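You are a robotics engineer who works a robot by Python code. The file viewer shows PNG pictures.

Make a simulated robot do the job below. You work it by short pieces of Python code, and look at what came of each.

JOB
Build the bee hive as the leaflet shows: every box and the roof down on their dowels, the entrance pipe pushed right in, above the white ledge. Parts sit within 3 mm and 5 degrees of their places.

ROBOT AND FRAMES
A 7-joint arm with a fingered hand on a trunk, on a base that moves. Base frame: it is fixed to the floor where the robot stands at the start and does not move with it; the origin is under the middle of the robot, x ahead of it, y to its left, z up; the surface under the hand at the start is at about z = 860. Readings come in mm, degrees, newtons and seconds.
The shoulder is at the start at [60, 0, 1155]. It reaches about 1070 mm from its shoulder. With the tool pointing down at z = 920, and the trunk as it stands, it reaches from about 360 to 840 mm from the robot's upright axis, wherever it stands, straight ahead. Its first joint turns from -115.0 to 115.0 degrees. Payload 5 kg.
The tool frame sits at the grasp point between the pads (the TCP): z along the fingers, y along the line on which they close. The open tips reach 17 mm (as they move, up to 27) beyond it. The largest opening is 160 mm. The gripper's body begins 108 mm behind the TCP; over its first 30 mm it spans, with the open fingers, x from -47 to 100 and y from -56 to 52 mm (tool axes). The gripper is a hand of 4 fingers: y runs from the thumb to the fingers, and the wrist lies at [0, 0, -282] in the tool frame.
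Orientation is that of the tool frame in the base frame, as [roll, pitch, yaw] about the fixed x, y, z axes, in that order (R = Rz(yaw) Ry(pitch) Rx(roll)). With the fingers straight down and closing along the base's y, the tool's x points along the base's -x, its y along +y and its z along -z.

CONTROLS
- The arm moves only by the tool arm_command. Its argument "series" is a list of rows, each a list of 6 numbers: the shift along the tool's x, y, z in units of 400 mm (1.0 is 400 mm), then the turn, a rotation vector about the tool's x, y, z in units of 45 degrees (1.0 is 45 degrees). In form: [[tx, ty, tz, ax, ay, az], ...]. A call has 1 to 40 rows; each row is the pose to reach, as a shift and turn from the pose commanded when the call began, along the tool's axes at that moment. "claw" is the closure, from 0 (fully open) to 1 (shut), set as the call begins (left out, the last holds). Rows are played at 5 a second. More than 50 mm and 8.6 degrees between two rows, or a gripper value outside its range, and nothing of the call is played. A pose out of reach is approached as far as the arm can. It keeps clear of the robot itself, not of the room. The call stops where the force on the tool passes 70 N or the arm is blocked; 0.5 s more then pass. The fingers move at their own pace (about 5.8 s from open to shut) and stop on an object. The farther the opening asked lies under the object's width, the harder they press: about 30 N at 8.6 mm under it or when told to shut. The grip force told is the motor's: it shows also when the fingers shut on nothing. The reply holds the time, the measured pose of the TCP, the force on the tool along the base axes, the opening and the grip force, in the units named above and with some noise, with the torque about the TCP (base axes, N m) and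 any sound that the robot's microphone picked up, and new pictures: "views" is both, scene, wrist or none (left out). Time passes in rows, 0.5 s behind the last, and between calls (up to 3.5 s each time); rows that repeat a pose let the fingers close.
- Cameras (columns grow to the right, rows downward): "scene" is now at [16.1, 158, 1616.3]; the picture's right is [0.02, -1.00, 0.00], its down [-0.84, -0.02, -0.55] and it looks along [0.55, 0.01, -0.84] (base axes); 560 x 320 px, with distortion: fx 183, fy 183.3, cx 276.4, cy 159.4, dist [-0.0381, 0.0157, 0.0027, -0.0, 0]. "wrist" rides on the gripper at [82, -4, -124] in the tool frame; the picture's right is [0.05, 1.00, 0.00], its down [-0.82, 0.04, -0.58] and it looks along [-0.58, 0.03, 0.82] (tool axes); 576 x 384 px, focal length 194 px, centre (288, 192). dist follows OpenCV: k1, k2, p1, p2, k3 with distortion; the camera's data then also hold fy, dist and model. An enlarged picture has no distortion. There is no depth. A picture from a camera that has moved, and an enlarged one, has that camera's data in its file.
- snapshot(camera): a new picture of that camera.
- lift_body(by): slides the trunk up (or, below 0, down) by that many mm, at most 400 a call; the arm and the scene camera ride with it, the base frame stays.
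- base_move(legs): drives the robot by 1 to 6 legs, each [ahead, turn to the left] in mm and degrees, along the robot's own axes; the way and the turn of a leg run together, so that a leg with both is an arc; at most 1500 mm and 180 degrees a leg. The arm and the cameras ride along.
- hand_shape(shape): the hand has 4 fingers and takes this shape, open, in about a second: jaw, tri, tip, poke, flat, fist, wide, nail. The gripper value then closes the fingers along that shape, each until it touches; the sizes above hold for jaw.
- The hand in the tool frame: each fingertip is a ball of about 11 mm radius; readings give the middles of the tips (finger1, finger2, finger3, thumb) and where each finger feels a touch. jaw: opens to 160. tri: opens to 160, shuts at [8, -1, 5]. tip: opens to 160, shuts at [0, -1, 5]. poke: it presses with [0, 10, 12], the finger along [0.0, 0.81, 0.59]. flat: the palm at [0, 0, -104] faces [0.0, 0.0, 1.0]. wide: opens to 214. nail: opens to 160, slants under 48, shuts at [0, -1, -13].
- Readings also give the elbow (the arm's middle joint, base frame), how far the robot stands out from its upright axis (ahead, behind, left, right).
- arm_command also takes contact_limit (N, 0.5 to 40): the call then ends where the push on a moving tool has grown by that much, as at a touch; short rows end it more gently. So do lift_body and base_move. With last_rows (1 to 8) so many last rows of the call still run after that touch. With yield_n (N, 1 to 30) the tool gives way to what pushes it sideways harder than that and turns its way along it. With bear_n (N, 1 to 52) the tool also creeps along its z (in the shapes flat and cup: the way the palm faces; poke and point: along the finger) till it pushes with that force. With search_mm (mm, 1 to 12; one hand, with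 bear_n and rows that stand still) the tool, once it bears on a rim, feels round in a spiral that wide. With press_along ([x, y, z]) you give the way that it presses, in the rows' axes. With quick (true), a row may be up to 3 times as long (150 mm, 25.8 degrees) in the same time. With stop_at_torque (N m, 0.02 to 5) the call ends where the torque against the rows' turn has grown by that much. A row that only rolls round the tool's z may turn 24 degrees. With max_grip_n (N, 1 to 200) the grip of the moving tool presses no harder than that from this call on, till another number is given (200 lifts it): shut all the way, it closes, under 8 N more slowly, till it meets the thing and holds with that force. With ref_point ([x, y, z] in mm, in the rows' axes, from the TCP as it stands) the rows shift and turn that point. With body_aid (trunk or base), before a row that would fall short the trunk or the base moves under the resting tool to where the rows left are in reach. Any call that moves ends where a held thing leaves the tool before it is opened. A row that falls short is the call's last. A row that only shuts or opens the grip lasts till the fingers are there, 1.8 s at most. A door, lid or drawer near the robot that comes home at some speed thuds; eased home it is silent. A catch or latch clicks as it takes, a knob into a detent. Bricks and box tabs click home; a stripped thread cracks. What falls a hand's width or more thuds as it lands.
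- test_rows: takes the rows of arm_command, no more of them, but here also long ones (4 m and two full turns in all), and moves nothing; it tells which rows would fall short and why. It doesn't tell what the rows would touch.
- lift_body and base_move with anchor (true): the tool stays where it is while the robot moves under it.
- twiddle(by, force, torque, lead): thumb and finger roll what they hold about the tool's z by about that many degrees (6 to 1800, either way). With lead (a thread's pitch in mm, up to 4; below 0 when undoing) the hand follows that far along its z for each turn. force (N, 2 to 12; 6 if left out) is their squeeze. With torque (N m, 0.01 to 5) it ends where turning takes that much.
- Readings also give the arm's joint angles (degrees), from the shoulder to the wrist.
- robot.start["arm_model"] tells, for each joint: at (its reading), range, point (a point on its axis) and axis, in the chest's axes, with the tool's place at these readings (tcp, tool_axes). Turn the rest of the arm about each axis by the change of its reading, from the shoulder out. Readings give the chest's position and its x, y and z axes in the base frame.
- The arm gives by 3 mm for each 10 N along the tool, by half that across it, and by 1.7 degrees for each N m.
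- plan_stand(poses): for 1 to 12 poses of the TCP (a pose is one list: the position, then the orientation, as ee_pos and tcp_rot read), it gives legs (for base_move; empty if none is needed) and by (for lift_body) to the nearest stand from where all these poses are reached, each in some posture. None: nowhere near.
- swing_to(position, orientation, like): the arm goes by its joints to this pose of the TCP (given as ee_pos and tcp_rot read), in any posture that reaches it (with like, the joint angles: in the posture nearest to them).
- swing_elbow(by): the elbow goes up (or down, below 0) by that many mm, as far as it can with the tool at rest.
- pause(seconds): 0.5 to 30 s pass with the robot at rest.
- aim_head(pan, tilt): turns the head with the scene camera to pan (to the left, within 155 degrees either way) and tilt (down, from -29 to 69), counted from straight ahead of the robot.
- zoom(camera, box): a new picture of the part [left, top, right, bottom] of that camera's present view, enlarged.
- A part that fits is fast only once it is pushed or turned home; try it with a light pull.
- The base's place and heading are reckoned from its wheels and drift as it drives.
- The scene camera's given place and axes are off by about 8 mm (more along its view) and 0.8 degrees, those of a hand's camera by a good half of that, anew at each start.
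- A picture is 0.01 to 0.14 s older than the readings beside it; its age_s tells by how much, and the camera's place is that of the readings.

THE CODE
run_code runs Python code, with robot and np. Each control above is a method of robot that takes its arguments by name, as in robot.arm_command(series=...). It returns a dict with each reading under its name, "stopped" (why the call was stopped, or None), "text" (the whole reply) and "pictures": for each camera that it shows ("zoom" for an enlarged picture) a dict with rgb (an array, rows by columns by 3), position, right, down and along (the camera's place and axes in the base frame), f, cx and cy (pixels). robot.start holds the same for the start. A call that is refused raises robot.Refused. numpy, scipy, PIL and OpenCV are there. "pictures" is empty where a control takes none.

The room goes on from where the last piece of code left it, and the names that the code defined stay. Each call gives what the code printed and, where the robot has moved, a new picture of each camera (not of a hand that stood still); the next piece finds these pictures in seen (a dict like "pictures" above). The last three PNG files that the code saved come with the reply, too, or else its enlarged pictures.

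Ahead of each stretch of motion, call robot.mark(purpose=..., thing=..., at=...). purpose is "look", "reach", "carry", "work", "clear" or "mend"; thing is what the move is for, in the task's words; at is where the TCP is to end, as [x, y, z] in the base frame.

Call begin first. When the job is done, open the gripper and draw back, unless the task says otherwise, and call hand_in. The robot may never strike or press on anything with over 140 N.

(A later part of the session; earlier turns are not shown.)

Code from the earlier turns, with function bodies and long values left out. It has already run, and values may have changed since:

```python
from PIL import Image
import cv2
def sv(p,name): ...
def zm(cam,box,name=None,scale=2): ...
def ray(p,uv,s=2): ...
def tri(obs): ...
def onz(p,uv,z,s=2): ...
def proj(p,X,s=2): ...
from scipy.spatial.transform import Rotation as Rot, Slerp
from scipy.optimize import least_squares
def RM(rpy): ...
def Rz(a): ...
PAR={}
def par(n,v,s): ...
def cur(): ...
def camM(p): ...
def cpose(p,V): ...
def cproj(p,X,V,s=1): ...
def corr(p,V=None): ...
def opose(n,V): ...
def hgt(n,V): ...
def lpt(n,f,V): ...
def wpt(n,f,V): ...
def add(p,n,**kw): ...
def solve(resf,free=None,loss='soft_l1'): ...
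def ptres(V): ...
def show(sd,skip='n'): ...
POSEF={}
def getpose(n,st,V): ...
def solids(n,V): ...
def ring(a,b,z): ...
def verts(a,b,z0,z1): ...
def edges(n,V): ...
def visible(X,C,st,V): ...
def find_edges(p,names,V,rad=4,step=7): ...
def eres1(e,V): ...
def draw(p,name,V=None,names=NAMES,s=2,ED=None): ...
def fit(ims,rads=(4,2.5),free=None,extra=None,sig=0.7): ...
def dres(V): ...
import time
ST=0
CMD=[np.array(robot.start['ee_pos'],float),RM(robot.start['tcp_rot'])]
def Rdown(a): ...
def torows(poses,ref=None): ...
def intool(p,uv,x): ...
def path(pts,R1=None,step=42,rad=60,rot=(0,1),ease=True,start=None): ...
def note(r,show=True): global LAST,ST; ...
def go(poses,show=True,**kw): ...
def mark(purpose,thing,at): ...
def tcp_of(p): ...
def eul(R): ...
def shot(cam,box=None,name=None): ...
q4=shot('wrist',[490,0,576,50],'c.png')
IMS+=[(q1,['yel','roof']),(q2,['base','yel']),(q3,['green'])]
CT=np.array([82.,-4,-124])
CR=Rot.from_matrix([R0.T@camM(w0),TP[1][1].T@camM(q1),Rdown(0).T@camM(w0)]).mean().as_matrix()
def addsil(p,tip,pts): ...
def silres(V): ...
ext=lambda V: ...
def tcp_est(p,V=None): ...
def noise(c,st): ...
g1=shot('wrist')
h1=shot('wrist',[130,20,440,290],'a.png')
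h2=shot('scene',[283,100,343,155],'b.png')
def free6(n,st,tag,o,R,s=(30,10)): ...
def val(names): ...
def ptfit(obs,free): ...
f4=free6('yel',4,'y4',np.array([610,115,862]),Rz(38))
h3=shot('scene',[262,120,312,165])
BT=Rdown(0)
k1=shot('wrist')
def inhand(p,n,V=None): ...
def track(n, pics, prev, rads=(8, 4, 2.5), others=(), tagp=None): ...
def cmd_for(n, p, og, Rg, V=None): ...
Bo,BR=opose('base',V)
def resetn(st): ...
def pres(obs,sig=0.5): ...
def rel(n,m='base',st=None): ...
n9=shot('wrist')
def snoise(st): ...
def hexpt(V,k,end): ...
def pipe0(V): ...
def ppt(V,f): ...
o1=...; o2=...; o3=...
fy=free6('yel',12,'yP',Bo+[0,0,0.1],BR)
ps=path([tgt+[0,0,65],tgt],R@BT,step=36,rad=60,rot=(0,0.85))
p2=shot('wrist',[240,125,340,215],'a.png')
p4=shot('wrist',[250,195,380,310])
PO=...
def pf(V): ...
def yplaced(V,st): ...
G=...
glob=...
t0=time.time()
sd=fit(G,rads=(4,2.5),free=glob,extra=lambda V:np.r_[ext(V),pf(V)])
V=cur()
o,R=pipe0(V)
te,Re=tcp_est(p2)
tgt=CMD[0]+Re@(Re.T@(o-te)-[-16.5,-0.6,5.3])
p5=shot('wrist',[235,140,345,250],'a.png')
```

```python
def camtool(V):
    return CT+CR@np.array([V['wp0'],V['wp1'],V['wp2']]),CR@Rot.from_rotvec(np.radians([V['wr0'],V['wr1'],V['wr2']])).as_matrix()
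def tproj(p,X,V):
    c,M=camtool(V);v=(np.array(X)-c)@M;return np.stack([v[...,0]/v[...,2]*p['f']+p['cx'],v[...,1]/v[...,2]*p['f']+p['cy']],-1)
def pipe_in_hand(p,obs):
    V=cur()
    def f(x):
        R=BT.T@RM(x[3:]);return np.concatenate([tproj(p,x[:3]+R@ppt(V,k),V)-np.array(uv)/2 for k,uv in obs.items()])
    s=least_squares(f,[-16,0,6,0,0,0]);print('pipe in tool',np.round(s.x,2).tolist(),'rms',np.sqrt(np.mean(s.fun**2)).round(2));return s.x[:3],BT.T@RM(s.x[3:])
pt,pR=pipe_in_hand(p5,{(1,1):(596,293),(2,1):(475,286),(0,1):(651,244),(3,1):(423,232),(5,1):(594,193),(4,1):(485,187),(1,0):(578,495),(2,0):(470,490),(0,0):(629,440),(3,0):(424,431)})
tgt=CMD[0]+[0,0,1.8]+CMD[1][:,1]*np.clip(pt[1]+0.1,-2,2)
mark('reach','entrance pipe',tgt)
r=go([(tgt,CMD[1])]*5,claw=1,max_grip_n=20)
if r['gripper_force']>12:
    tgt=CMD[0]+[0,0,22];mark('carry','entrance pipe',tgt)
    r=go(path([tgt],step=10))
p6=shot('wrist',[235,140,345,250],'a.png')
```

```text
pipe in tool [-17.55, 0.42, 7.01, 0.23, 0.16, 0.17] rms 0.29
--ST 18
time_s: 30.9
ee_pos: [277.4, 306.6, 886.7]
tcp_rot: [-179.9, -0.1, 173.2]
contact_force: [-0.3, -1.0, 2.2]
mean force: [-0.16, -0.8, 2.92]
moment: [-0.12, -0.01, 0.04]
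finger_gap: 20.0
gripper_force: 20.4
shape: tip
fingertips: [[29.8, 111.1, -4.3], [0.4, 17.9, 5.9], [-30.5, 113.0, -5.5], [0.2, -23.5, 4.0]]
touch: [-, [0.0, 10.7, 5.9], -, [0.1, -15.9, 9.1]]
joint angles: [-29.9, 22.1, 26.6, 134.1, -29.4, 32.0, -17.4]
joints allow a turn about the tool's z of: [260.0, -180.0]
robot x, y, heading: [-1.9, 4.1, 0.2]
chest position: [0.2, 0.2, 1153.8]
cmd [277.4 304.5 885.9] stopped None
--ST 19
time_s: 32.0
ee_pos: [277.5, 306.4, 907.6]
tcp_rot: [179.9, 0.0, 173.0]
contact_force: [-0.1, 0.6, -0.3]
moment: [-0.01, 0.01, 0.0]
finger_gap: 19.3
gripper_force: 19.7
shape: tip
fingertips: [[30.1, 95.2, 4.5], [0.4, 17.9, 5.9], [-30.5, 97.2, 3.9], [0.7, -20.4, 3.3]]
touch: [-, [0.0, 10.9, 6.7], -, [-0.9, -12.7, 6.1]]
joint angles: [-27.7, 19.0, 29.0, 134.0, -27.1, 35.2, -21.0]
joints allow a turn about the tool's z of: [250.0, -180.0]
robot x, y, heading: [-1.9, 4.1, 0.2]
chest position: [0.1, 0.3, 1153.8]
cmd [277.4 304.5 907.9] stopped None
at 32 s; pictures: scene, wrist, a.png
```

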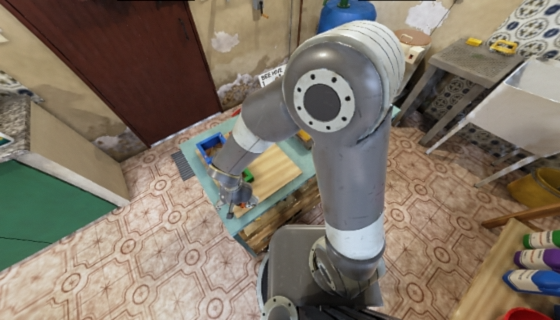

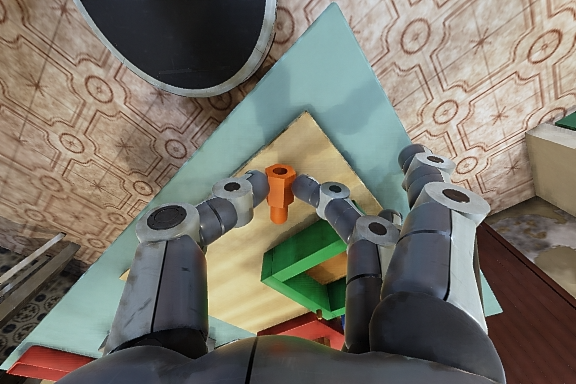

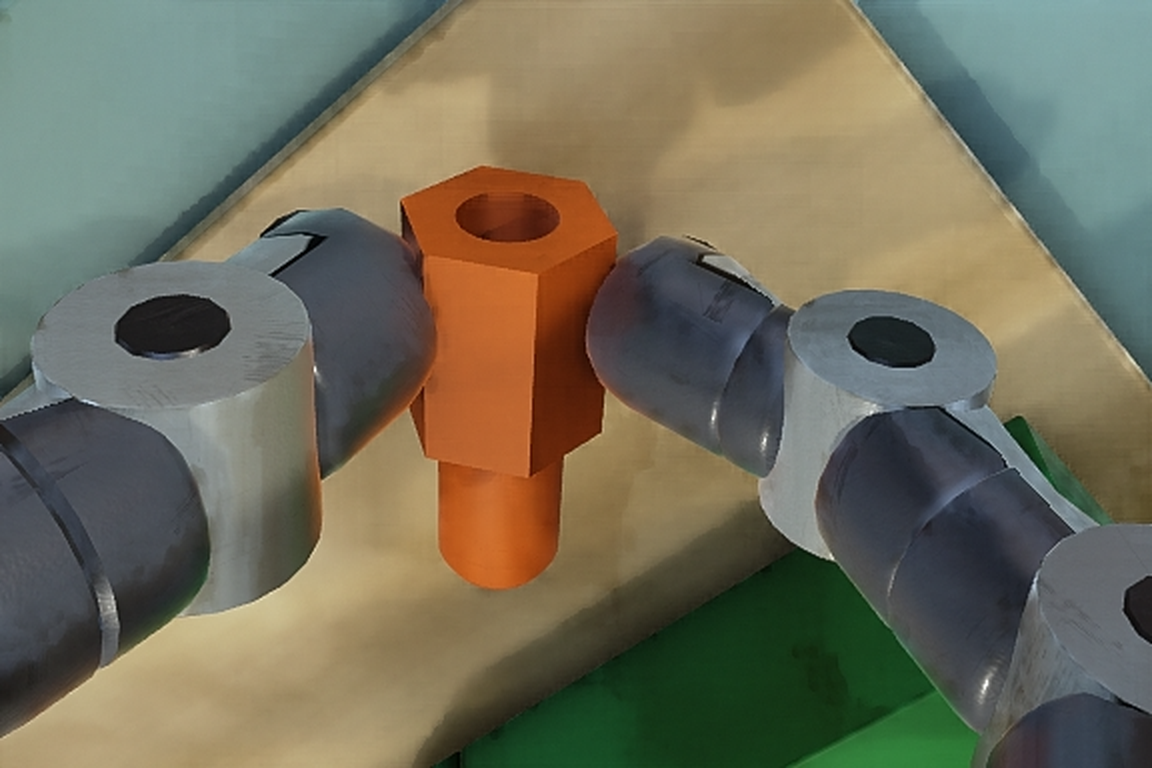

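```python
pt,pR=pipe_in_hand(p6,{(1,1):(538,274),(2,1):(424,255),(0,1):(618,235),(3,1):(400,201),(5,1):(587,182),(4,1):(483,165),(1,0):(529,478),(2,0):(425,455),(0,0):(602,433)})
print(seen['wrist']['age_s'])
Image.fromarray(cv2.resize(seen['wrist']['rgb'],None,fx=2,fy=2,interpolation=cv2.INTER_CUBIC)).save('a.png')
```

```text
pipe in tool [-16.88, -2.66, 10.25, 14.07, 0.39, 0.72] rms 0.52
0.023
at 32 s; pictures: a.png
```

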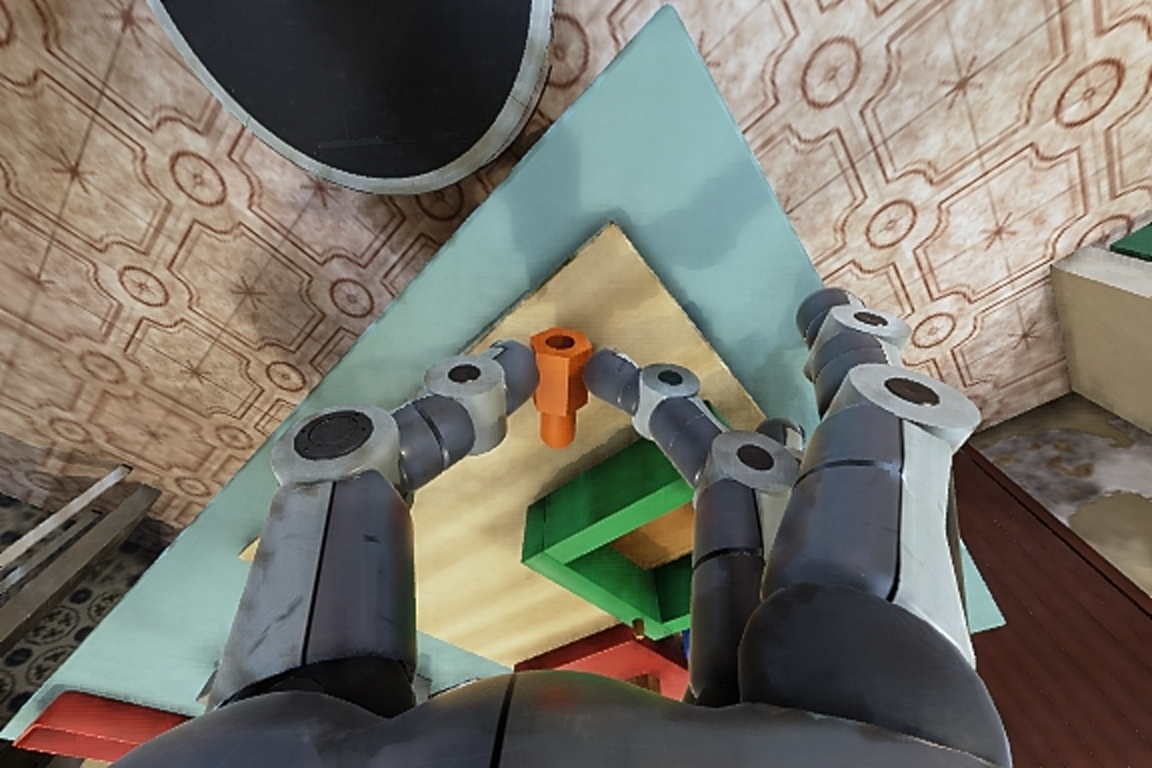

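```python
r=robot.pause(seconds=0.6);note(r)
p7=shot('wrist',[235,140,345,250],'a.png')
```

```text
--ST 20
time_s: 32.6
ee_pos: [277.6, 306.5, 907.2]
tcp_rot: [179.9, -0.1, 173.0]
contact_force: [-0.1, 0.2, -0.9]
mean force: [-0.18, 0.28, -0.06]
moment: [-0.03, -0.01, 0.02]
finger_gap: 19.3
gripper_force: 19.5
shape: tip
fingertips: [[30.1, 95.2, 4.5], [0.4, 17.9, 5.9], [-30.5, 97.2, 3.9], [0.7, -20.4, 3.3]]
touch: [-, [0.9, 11.1, 7.0], -, [-0.1, -11.7, 5.8]]
joint angles: [-27.7, 19.1, 29.0, 134.0, -27.1, 35.2, -21.0]
robot x, y, heading: [-1.9, 4.1, 0.2]
chest position: [0.3, 0.4, 1153.8]
at 33 s; pictures: scene, wrist, a.png
```

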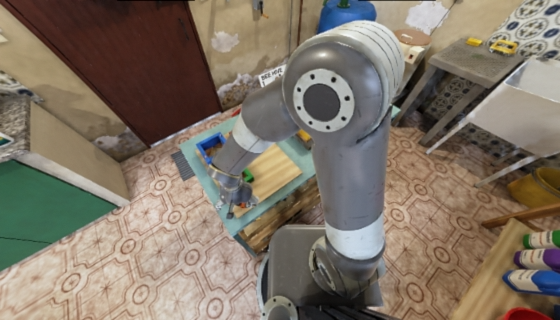

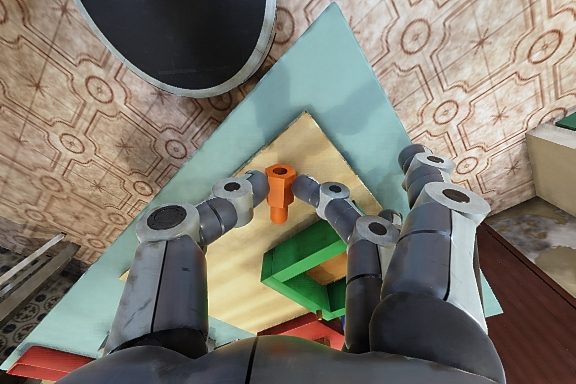

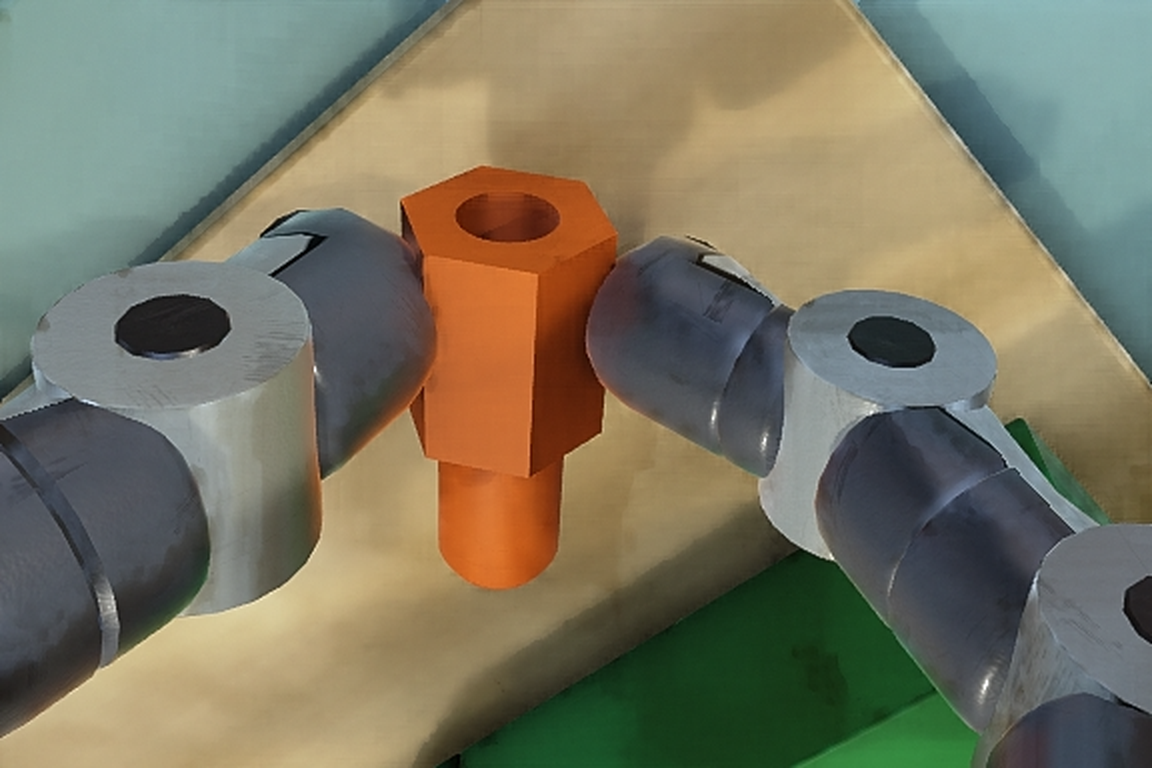

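```python
V=cur();Yo,YR=yplaced(V,ST);u=YR[:,0];v=YR[:,1]
hole=Yo+YR@lpt('yel','hole',V)
Rt=YR@pR.T
tgt=hole-u*(24+9)-Rt@pt
tgt=tgt-np.array([0.5,1.2,0])
print(hole,tgt,eul(Rt))
ps=path([CMD[0]+[0,0,72],tgt-u*42+[0,0,12],tgt],Rt,step=38,rad=[42,60],rot=(0.12,0.85));print(len(ps))
t=robot.test_rows(series=torows(ps));print(t['text'])
if 'every row is in reach' in t['text']:
    mark('carry','entrance pipe',tgt)
    r=go(ps)
    s1=shot('wrist');s2=shot('wrist',[235,140,345,250],'a.png');s3=shot('scene',[290,112,345,160],'b.png');s4=shot('wrist',[170,180,400,345])
```

```text
[654.4 -37.2 937.8] [611.3 -65.  946.9] [-165.9    0.6 -142.6]
17
every row is in reach
fingertips at the last pose, as now bent (base frame): [[532.0, -10.0, 920.0], [601.0, -51.0, 937.0], [579.0, 28.0, 920.0], [624.0, -81.0, 949.0]]
--ST 21
time_s: 36.5
ee_pos: [612.0, -65.9, 947.3]
tcp_rot: [-166.0, 0.6, -143.0]
contact_force: [0.2, 0.0, -0.1]
moment: [0.0, -0.02, -0.01]
finger_gap: 19.3
gripper_force: 20.0
shape: tip
fingertips: [[30.1, 95.2, 4.5], [0.4, 17.9, 5.9], [-30.5, 97.2, 3.9], [0.7, -20.4, 3.3]]
touch: [-, [-0.8, 10.4, 7.1], -, [-0.4, -12.1, 6.1]]
joint angles: [13.1, 27.9, 14.1, 109.8, -40.5, 43.5, -116.9]
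joints allow a turn about the tool's z of: [360.0, -60.0]
robot x, y, heading: [-1.9, 4.1, 0.2]
chest position: [0.2, 0.3, 1153.8]
cmd [611.3 -65.  946.9] stopped None
at 36 s; pictures: scene, wrist, a.png, b.png
```

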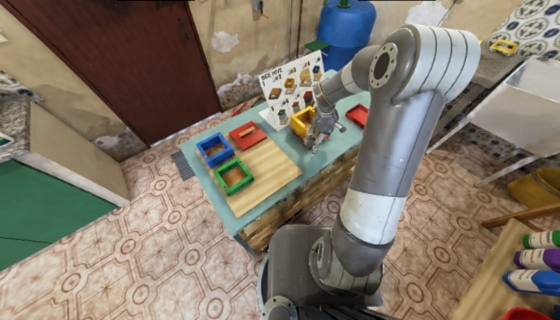

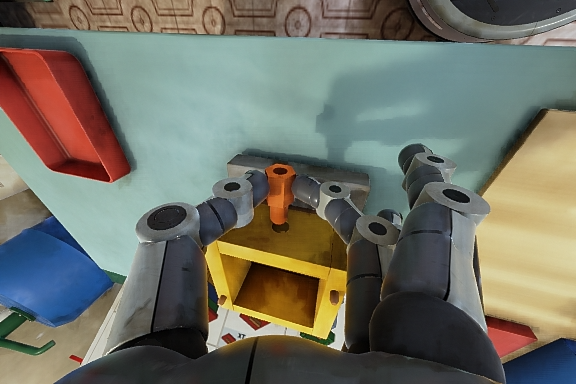

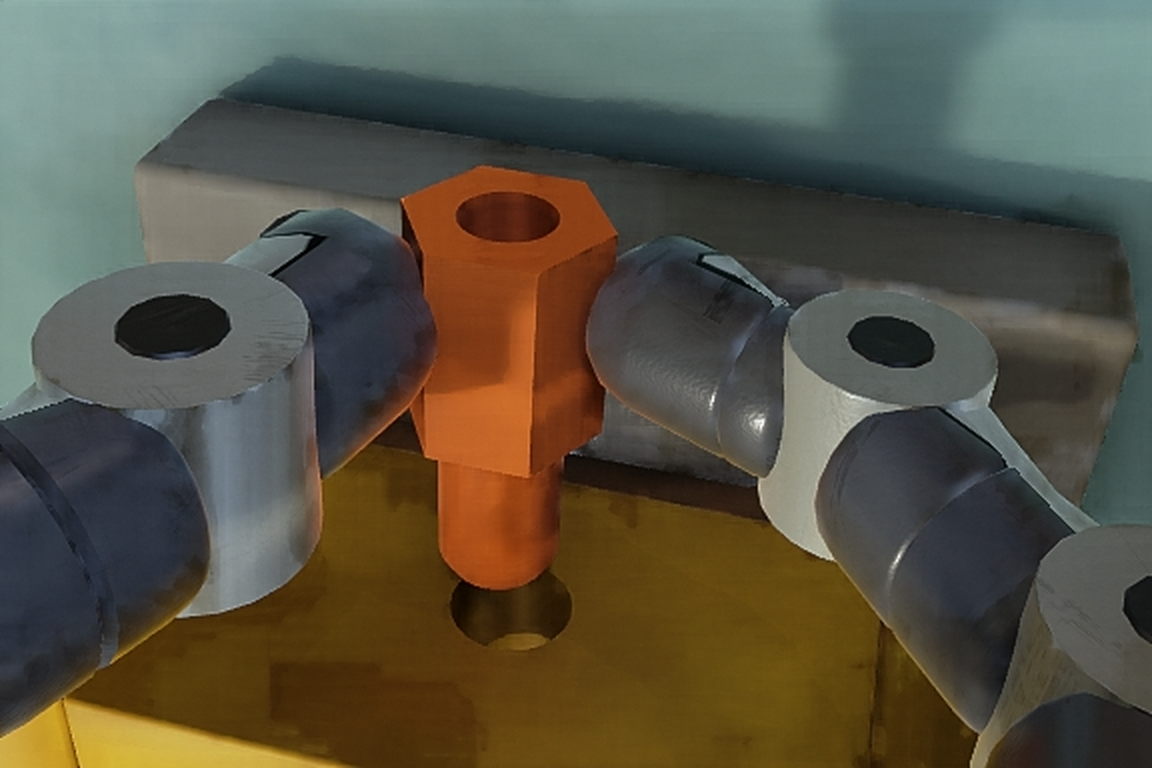

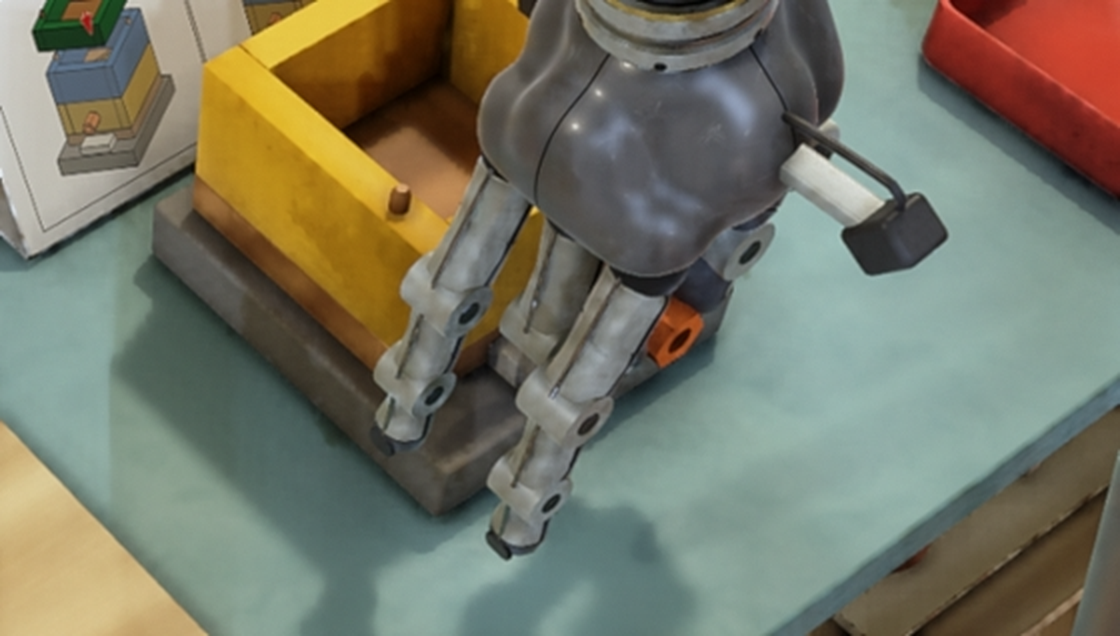

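```python
nz=[f'nw21_{i}' for i in range(6)]
for k in nz[:3]: PAR[k][2]=2
fit([(s1,['yel']),(s4,['yel'])],rads=(8,4,2.5),free=nz);print(val(nz))
V=cur();te,Re=tcp_est(s2);c=corr(s2)
pts=[]
for uv in [(450,607),(572,608),(512,650),(470,638),(553,637),(460,583),(556,577)]:
    o_,d=ray(c,uv);t=((hole-o_)@u)/(d@u);pts.append(YR.T@(o_+t*d-hole))
pts=np.array(pts)[:,1:];s=least_squares(lambda x:np.linalg.norm(pts-x[:2],axis=1)-x[2],[0,0,8]);print('hole',np.round(s.x,2).tolist(),s.fun)
hc=hole+YR@[0,*s.x[:2]]
for nm,a in (('tip',24),('shoulder',0),('end',-28)): print(nm,np.round(YR.T@(te+Re@(pt+pR@[a,0,0])-hc),2).tolist())
print(eul(YR.T@Re@pR))
fit([(s3,['yel'])],rads=(4,2.5),free=snoise(21));
x,e=tri([(corr(s2),(508,217)),(corr(s3),(681,339))]);print('end by two cameras',YR.T@(x-hc),e)
draw(s4,'a.png')
```

```text
[('w21', 'yel', 100, 0.1), ('w21', 'yel', 218, 0.11)]
[0.21, 0.84, -0.6, 0.01, 0.04, -0.02]
hole [-0.09, -0.69, 8.36] [ 0.1  0.1  0.   0.  -0.1 -0.1  0. ]
tip [-8.84, -1.97, -0.11]
shoulder [-32.84, -1.82, -0.07]
end [-60.84, -1.65, -0.02]
[ 0.   0.1 -0.4]
[('s21', 'yel', 85, 0.12)]
end by two cameras [-61.4  -1.4   1.4] [0.2, 0.2]
at 36 s; pictures: a.png
```

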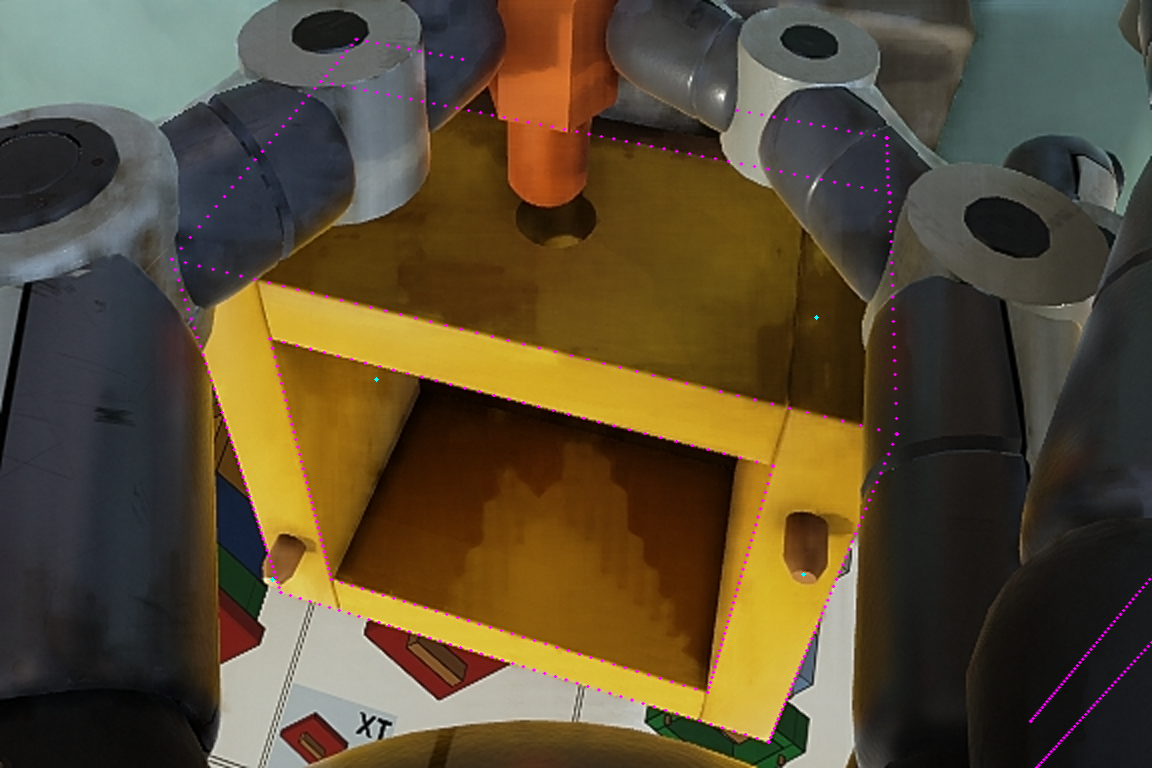

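```python
c=corr(s3);K=[]
for uv in ((434,393),(470,315)):
    o_,d=ray(c,uv);ot=Re.T@(o_-te);dt=Re.T@d;x=ot+dt*(-18.5-ot[0])/dt[0];K.append(YR.T@(te+Re@x-hc));print(x,K[-1])
a,b=K[0][1:],K[1][1:];e=(b-a)/np.linalg.norm(b-a);w=np.array([68-1.8,32])-a;cl=abs(e[0]*w[1]-e[1]*w[0]);print('finger axis to box edge',cl)
if cl>14:
    base=CMD[0]+v*1.8+[0,0,-0.7];Rt=Rz(0.3)@CMD[1]
    tgt=base+u*34.5
    mark('work','entrance pipe',tgt)
    r=go([(base+u*a,Rt) for a in (3,7,10.5,14,19,24,28,31.5,34.5)],contact_limit=8)
    s5=shot('wrist',[235,140,345,250],'a.png');s6=shot('scene',[290,112,345,160],'b.png')
```

```text
[-18.5  88.9 -24.8] [-29.7  95.5  11.8]
[-18.5  70.4 -57.1] [-30.1  85.4  47.5]
finger axis to box edge 22.69594249582717
--ST 22
time_s: 38.6
ee_pos: [637.1, -41.4, 946.6]
tcp_rot: [-165.9, 0.5, -142.4]
contact_force: [-0.7, -1.5, 0.6]
moment: [0.0, 0.02, -0.04]
finger_gap: 19.3
gripper_force: 19.8
shape: tip
fingertips: [[30.1, 95.2, 4.5], [0.4, 17.9, 5.9], [-30.5, 97.2, 3.9], [0.7, -20.4, 3.3]]
touch: [-, [0.1, 11.5, 6.9], -, [-0.6, -12.6, 6.2]]
joint angles: [10.4, 30.7, 14.3, 105.0, -41.5, 46.4, -116.2]
joints allow a turn about the tool's z of: [360.0, -60.0]
robot x, y, heading: [-1.9, 4.1, 0.2]
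chest position: [0.1, 0.1, 1153.8]
cmd [637.4 -42.3 946.2] stopped None
at 39 s; pictures: scene, wrist, a.png, b.png
```

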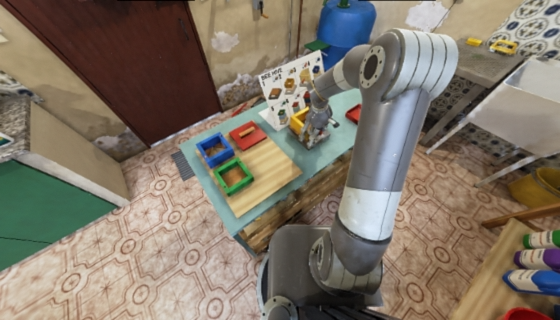

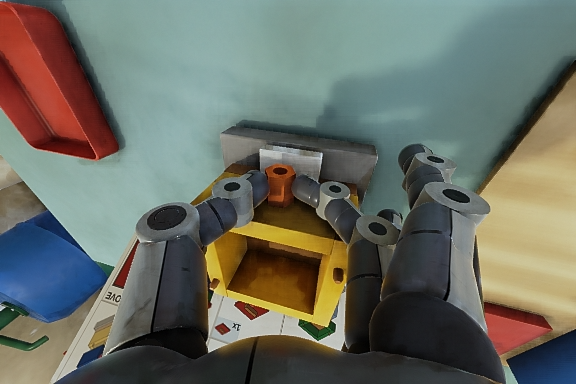

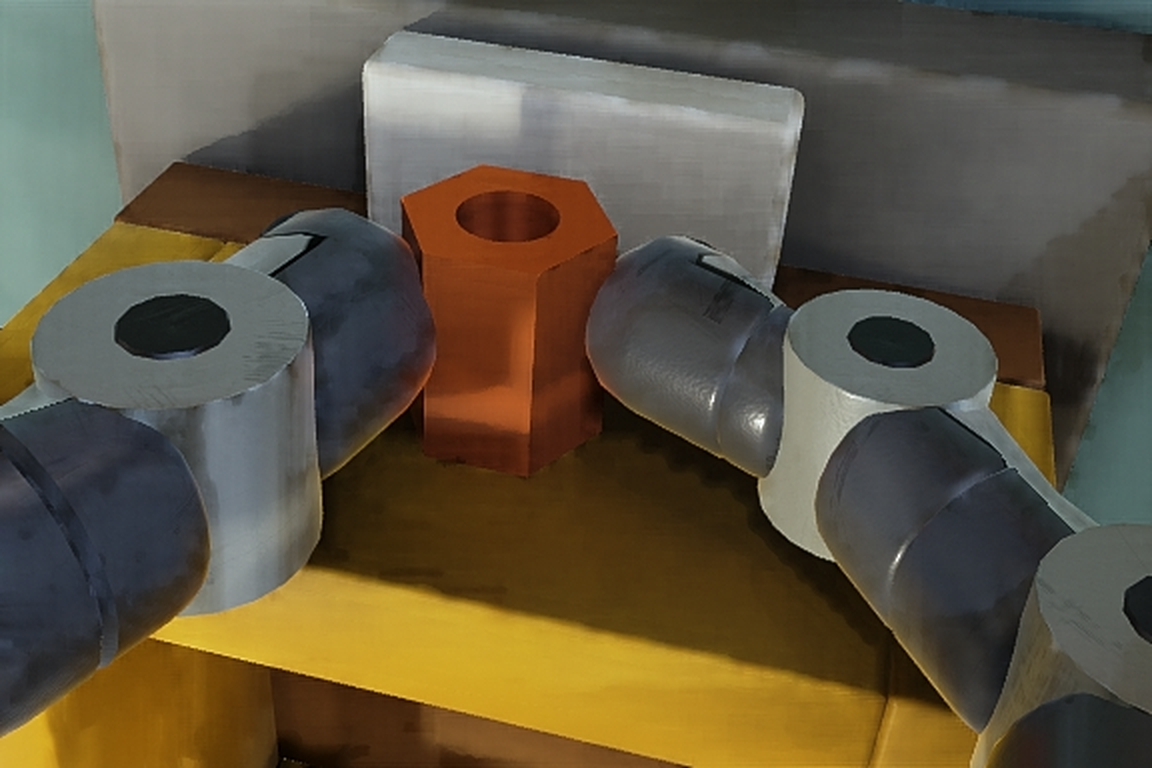

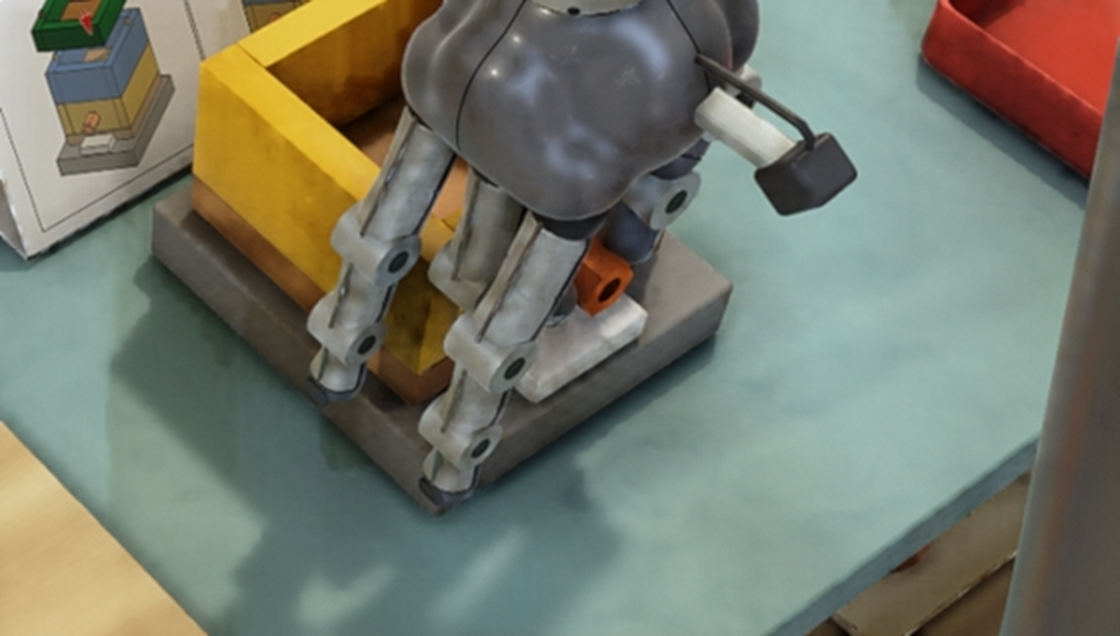

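```python
tgt=CMD[0]+u*1.2
mark('work','entrance pipe',tgt)
r=go([(tgt,CMD[1])],contact_limit=7)
s7=shot('wrist');s5=shot('wrist',[235,140,345,250],'a.png');s8=shot('wrist',[170,150,400,345]);s6=shot('scene',[290,112,345,160])
nz=[f'nw{ST}_{i}' for i in range(6)]
for k in nz[:3]: PAR[k][2]=2
fit([(s7,['yel']),(s8,['yel'])],rads=(8,4,2.5),free=nz);print(val(nz));te,Re=tcp_est(s5)
for nm,a in (('shoulder',0),): print(nm,np.round(YR.T@(te+Re@(pt+pR@[a,0,0])-hc),2).tolist())
print(YR.T@r['contact_force'])
```

```text
--ST 23
time_s: 39.2
ee_pos: [637.4, -41.3, 946.7]
tcp_rot: [-165.9, 0.5, -142.4]
contact_force: [-3.1, -3.1, 0.9]
moment: [0.0, 0.01, -0.01]
finger_gap: 19.3
gripper_force: 20.2
shape: tip
fingertips: [[30.1, 95.2, 4.5], [0.4, 17.9, 5.9], [-30.5, 97.2, 3.9], [0.7, -20.4, 3.3]]
touch: [-, [0.3, 11.9, 7.5], -, [0.2, -12.0, 6.3]]
joint angles: [10.3, 30.7, 14.3, 104.9, -41.5, 46.5, -116.2]
joints allow a turn about the tool's z of: [360.0, -60.0]
robot x, y, heading: [-1.9, 4.1, 0.2]
chest position: [0.0, -0.0, 1153.8]
cmd [638.3 -41.6 946.2] stopped None
[('w23', 'yel', 101, 0.12), ('w23', 'yel', 194, 0.17)]
[-0.88, -0.46, -0.51, 0.05, 0.1, 0.0]
shoulder [-0.44, 0.42, 0.22]
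[-4.4 -0.5  0.9]
at 39 s; pictures: scene, wrist, a.png
```

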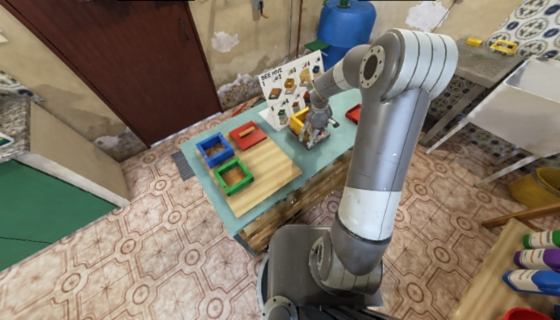

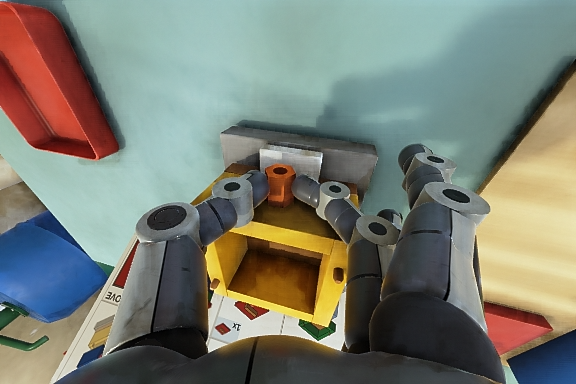

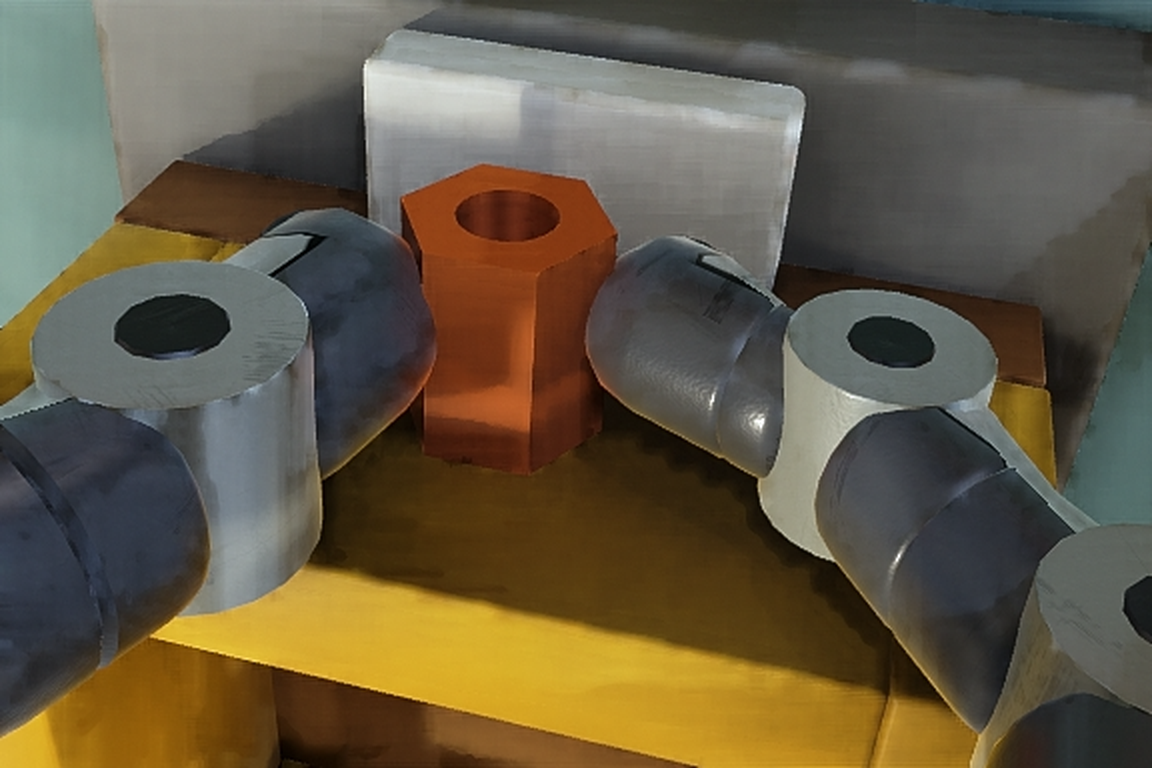

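```python
st0=CMD[0]-u*0.9
tgt=st0-u*38+v*30+[0,0,72]
mark('clear','entrance pipe',tgt)
r=go([(st0,CMD[1])]*3,claw=0.55,max_grip_n=200,show=False);print(r['finger_gap'],r['gripper_force'],r['contact_force'],r['fingertips'],r.get('touch'))
if r['finger_gap']>32:
    r=go(path([st0-u*38+[0,0,30],tgt],Rdown(38),step=22,rad=25,rot=(0.3,1)),show=False);print(r['finger_gap'],r['stopped'])
    r=robot.hand_shape(shape='jaw');note(r)
    t1=shot('wrist');t2=shot('wrist',[170,130,330,290],'a.png');t3=shot('scene',[290,112,345,160],'b.png')
```

```text
71.3 0.0 [0.2, 0.0, 0.0] [[30.5, 122.7, -13.8], [-0.5, 46.3, 5.4], [-29.4, 125.6, -15.2], [-0.2, -47.7, 3.7]] None
71.8 None
--ST 26
time_s: 44.2
ee_pos: [590.1, -41.4, 1018.9]
tcp_rot: [-179.8, 0.1, -142.4]
contact_force: [-0.3, -0.1, 0.5]
moment: [0.02, 0.03, 0.02]
finger_gap: 159.8
gripper_force: 0.1
shape: jaw
fingertips: [[29.9, 91.8, 6.4], [-0.4, 89.4, 7.3], [-30.4, 90.8, 6.1], [-0.9, -90.0, 5.7]]
joint angles: [22.4, 24.4, 22.3, 102.6, -28.6, 64.4, -140.7]
robot x, y, heading: [-1.9, 4.1, 0.2]
chest position: [0.3, 0.2, 1153.8]
at 44 s; pictures: scene, wrist, a.png, b.png
```

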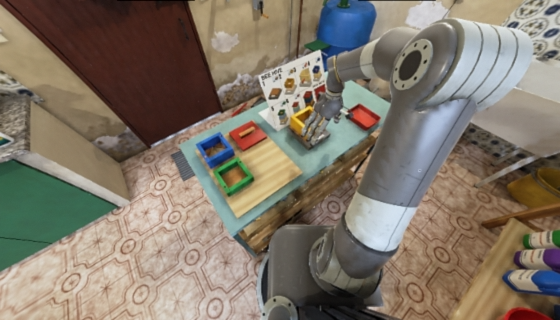

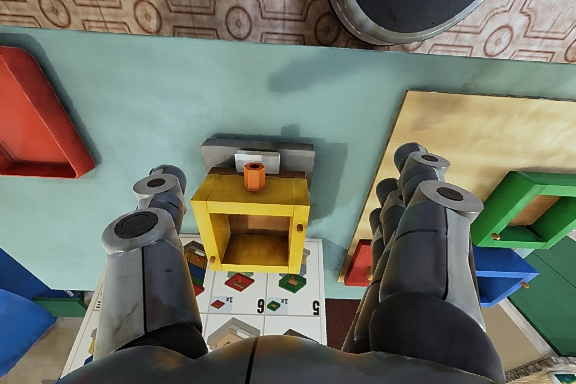

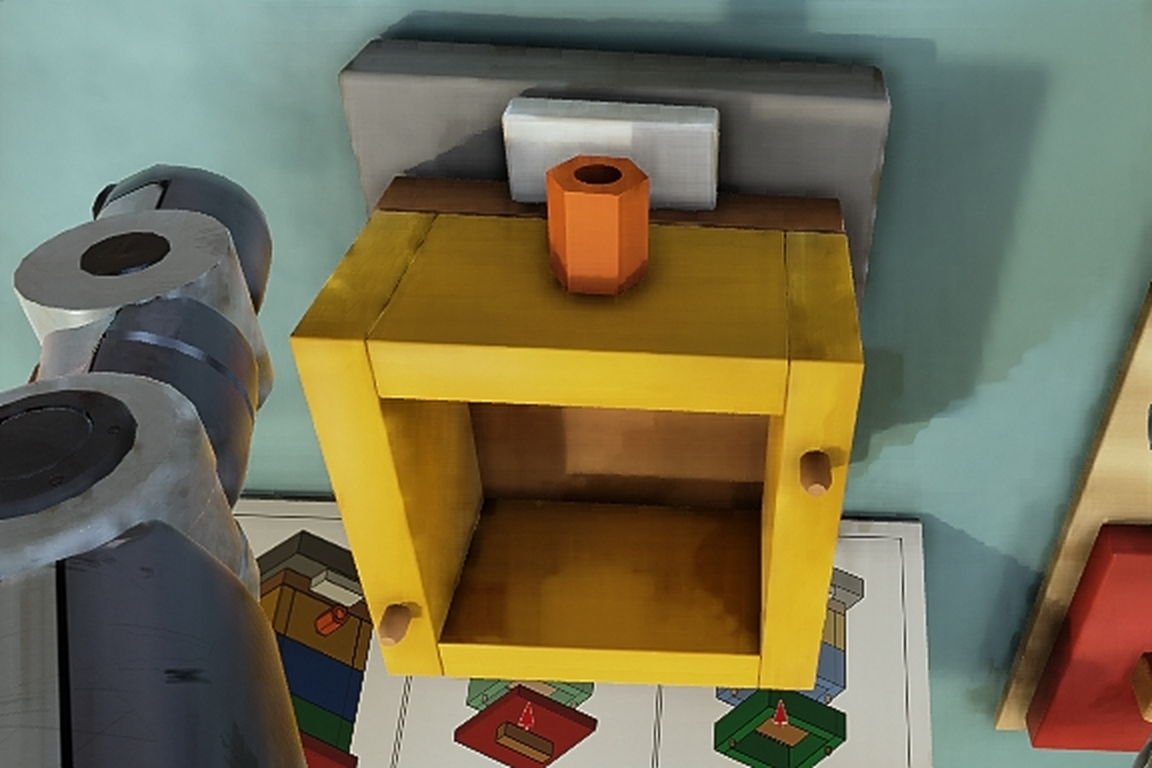

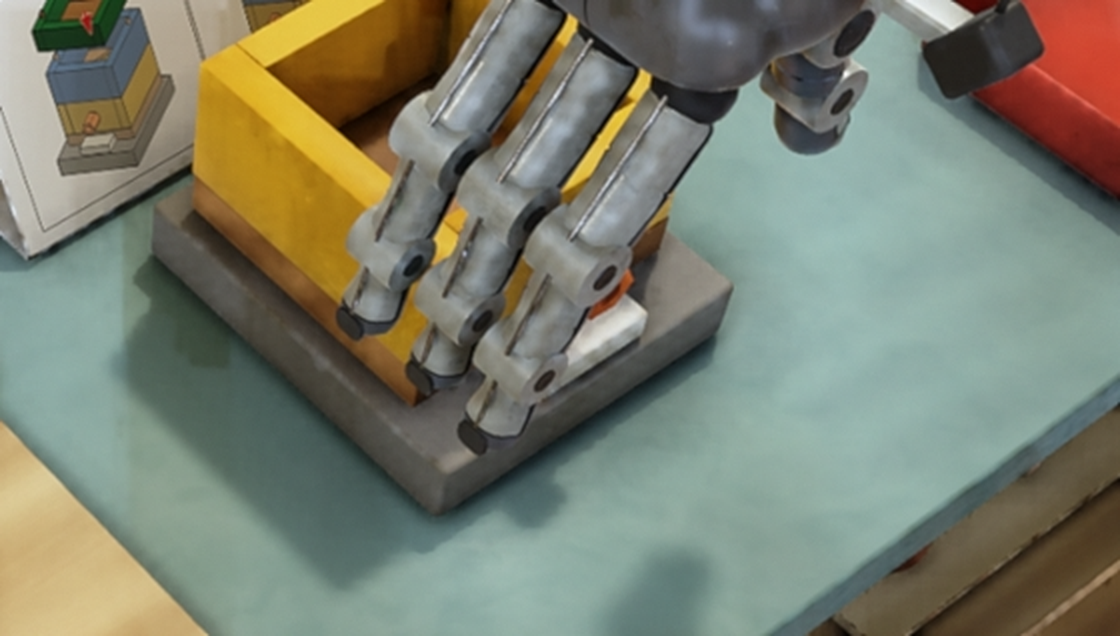

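```python
V=cur();o,R=opose('blue',V)
gp=o+R@np.array([0,V['W']/2-V['t']/2,V['hb']-19])-[0.5,1.0,0]
ps=path([gp+[0,0,110],gp],R@BT,step=38,rad=70);print(len(ps))
mark('reach','blue box',gp)
r=go(ps,claw=0.68)
b1=shot('wrist');t4=shot('scene',[288,100,340,150]);t5=shot('scene',[298,118,332,145],'a.png')
nz=[f'nw{ST}_{i}' for i in range(6)];fit([(b1,['blue'])],rads=(7,4,2.5),free=nz);print(val(nz),inhand(b1,'blue'))
```

```text
19
--ST 27
time_s: 48.5
ee_pos: [523.2, 525.3, 907.3]
tcp_rot: [-179.8, 0.1, -142.4]
contact_force: [-0.9, 0.7, -0.8]
moment: [0.02, -0.01, -0.01]
finger_gap: 51.0
gripper_force: 0.0
shape: jaw
fingertips: [[30.3, 35.6, 6.2], [0.6, 35.7, 5.9], [-30.2, 35.2, 7.6], [-0.5, -37.6, 3.8]]
joint angles: [-35.6, 56.8, 24.6, 65.0, -43.9, 73.9, -87.6]
joints allow a turn about the tool's z of: [330.0, -90.0]
robot x, y, heading: [-1.9, 4.1, 0.2]
chest position: [0.3, 0.6, 1153.8]
cmd [522.2 521.3 907.8] stopped None
[('w27', 'blue', 210, 0.2)]
[-1.76, -0.08, 0.23, 0.07, -0.06, 0.01] (array([ -0.8, -61.3, -39. ]), array([0.2, 0.1, 0.2]))
at 48 s; pictures: scene, wrist, a.png
```

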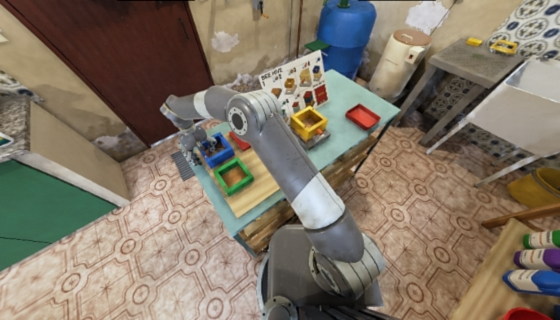

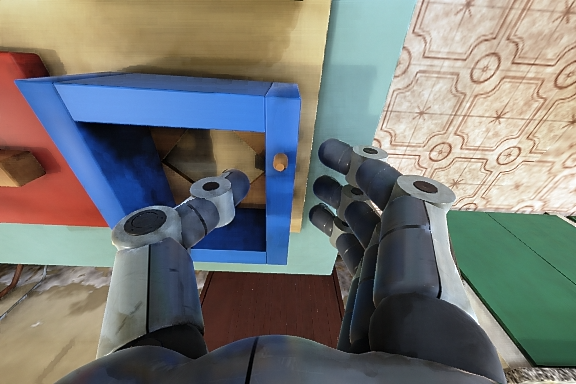

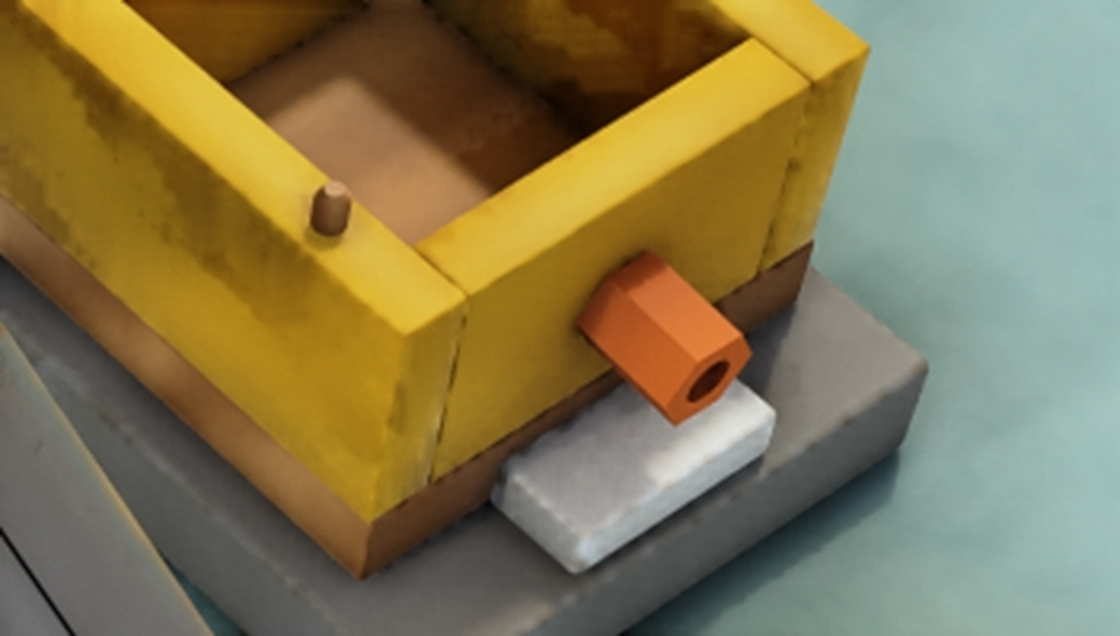

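```python
tgt=CMD[0]-v*1.4-u*0.6
mark('reach','blue box',tgt)
r=go([(tgt,CMD[1])]*7,claw=1,show=False);print(r['finger_gap'],r['gripper_force'],r['time_s'])
if r['gripper_force']<27: r=go([tuple(CMD)],show=False);print(r['finger_gap'],r['gripper_force'])
print(r.get('touch'))
tgt=CMD[0]+[0,0,30];mark('carry','blue box',tgt)
r=go(path([tgt],step=14))
b2=shot('wrist');track('blue',[b2],b1)
```

```text
16.0 27.1 50.3
[[30.3, 9.0, 7.0], [-0.7, 9.5, 6.2], [-29.9, 9.1, 7.4], [-0.6, -8.6, 4.0]]
--ST 29
time_s: 51.7
ee_pos: [525.2, 522.5, 937.1]
tcp_rot: [179.7, 0.1, -142.2]
contact_force: [0.4, 0.6, -2.1]
moment: [0.14, 0.1, -0.02]
finger_gap: 15.0
gripper_force: 30.2
shape: jaw
fingertips: [[30.2, 17.9, 5.4], [-0.4, 16.2, 6.6], [-30.0, 16.9, 5.4], [0.1, -17.8, 3.3]]
touch: [[28.9, 9.6, 5.7], [0.4, 10.0, 6.1], [-30.5, 9.2, 6.3], [-0.6, -7.9, 2.3]]
joint angles: [-35.0, 54.3, 25.0, 64.9, -43.6, 76.7, -89.5]
joints allow a turn about the tool's z of: [340.0, -90.0]
robot x, y, heading: [-1.9, 4.1, 0.2]
chest position: [0.4, 0.6, 1153.8]
cmd [522.6 519.9 937.8] stopped None
[('w29', 'blue', 209, 0.2)]
pose [559.45, 476.17, 897.89, 1.99, 0.33, 37.7] in hand [0.21, -58.63, -39.69] [1.73, 0.49, -0.09] noise []
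at 52 s; pictures: scene, wrist
```

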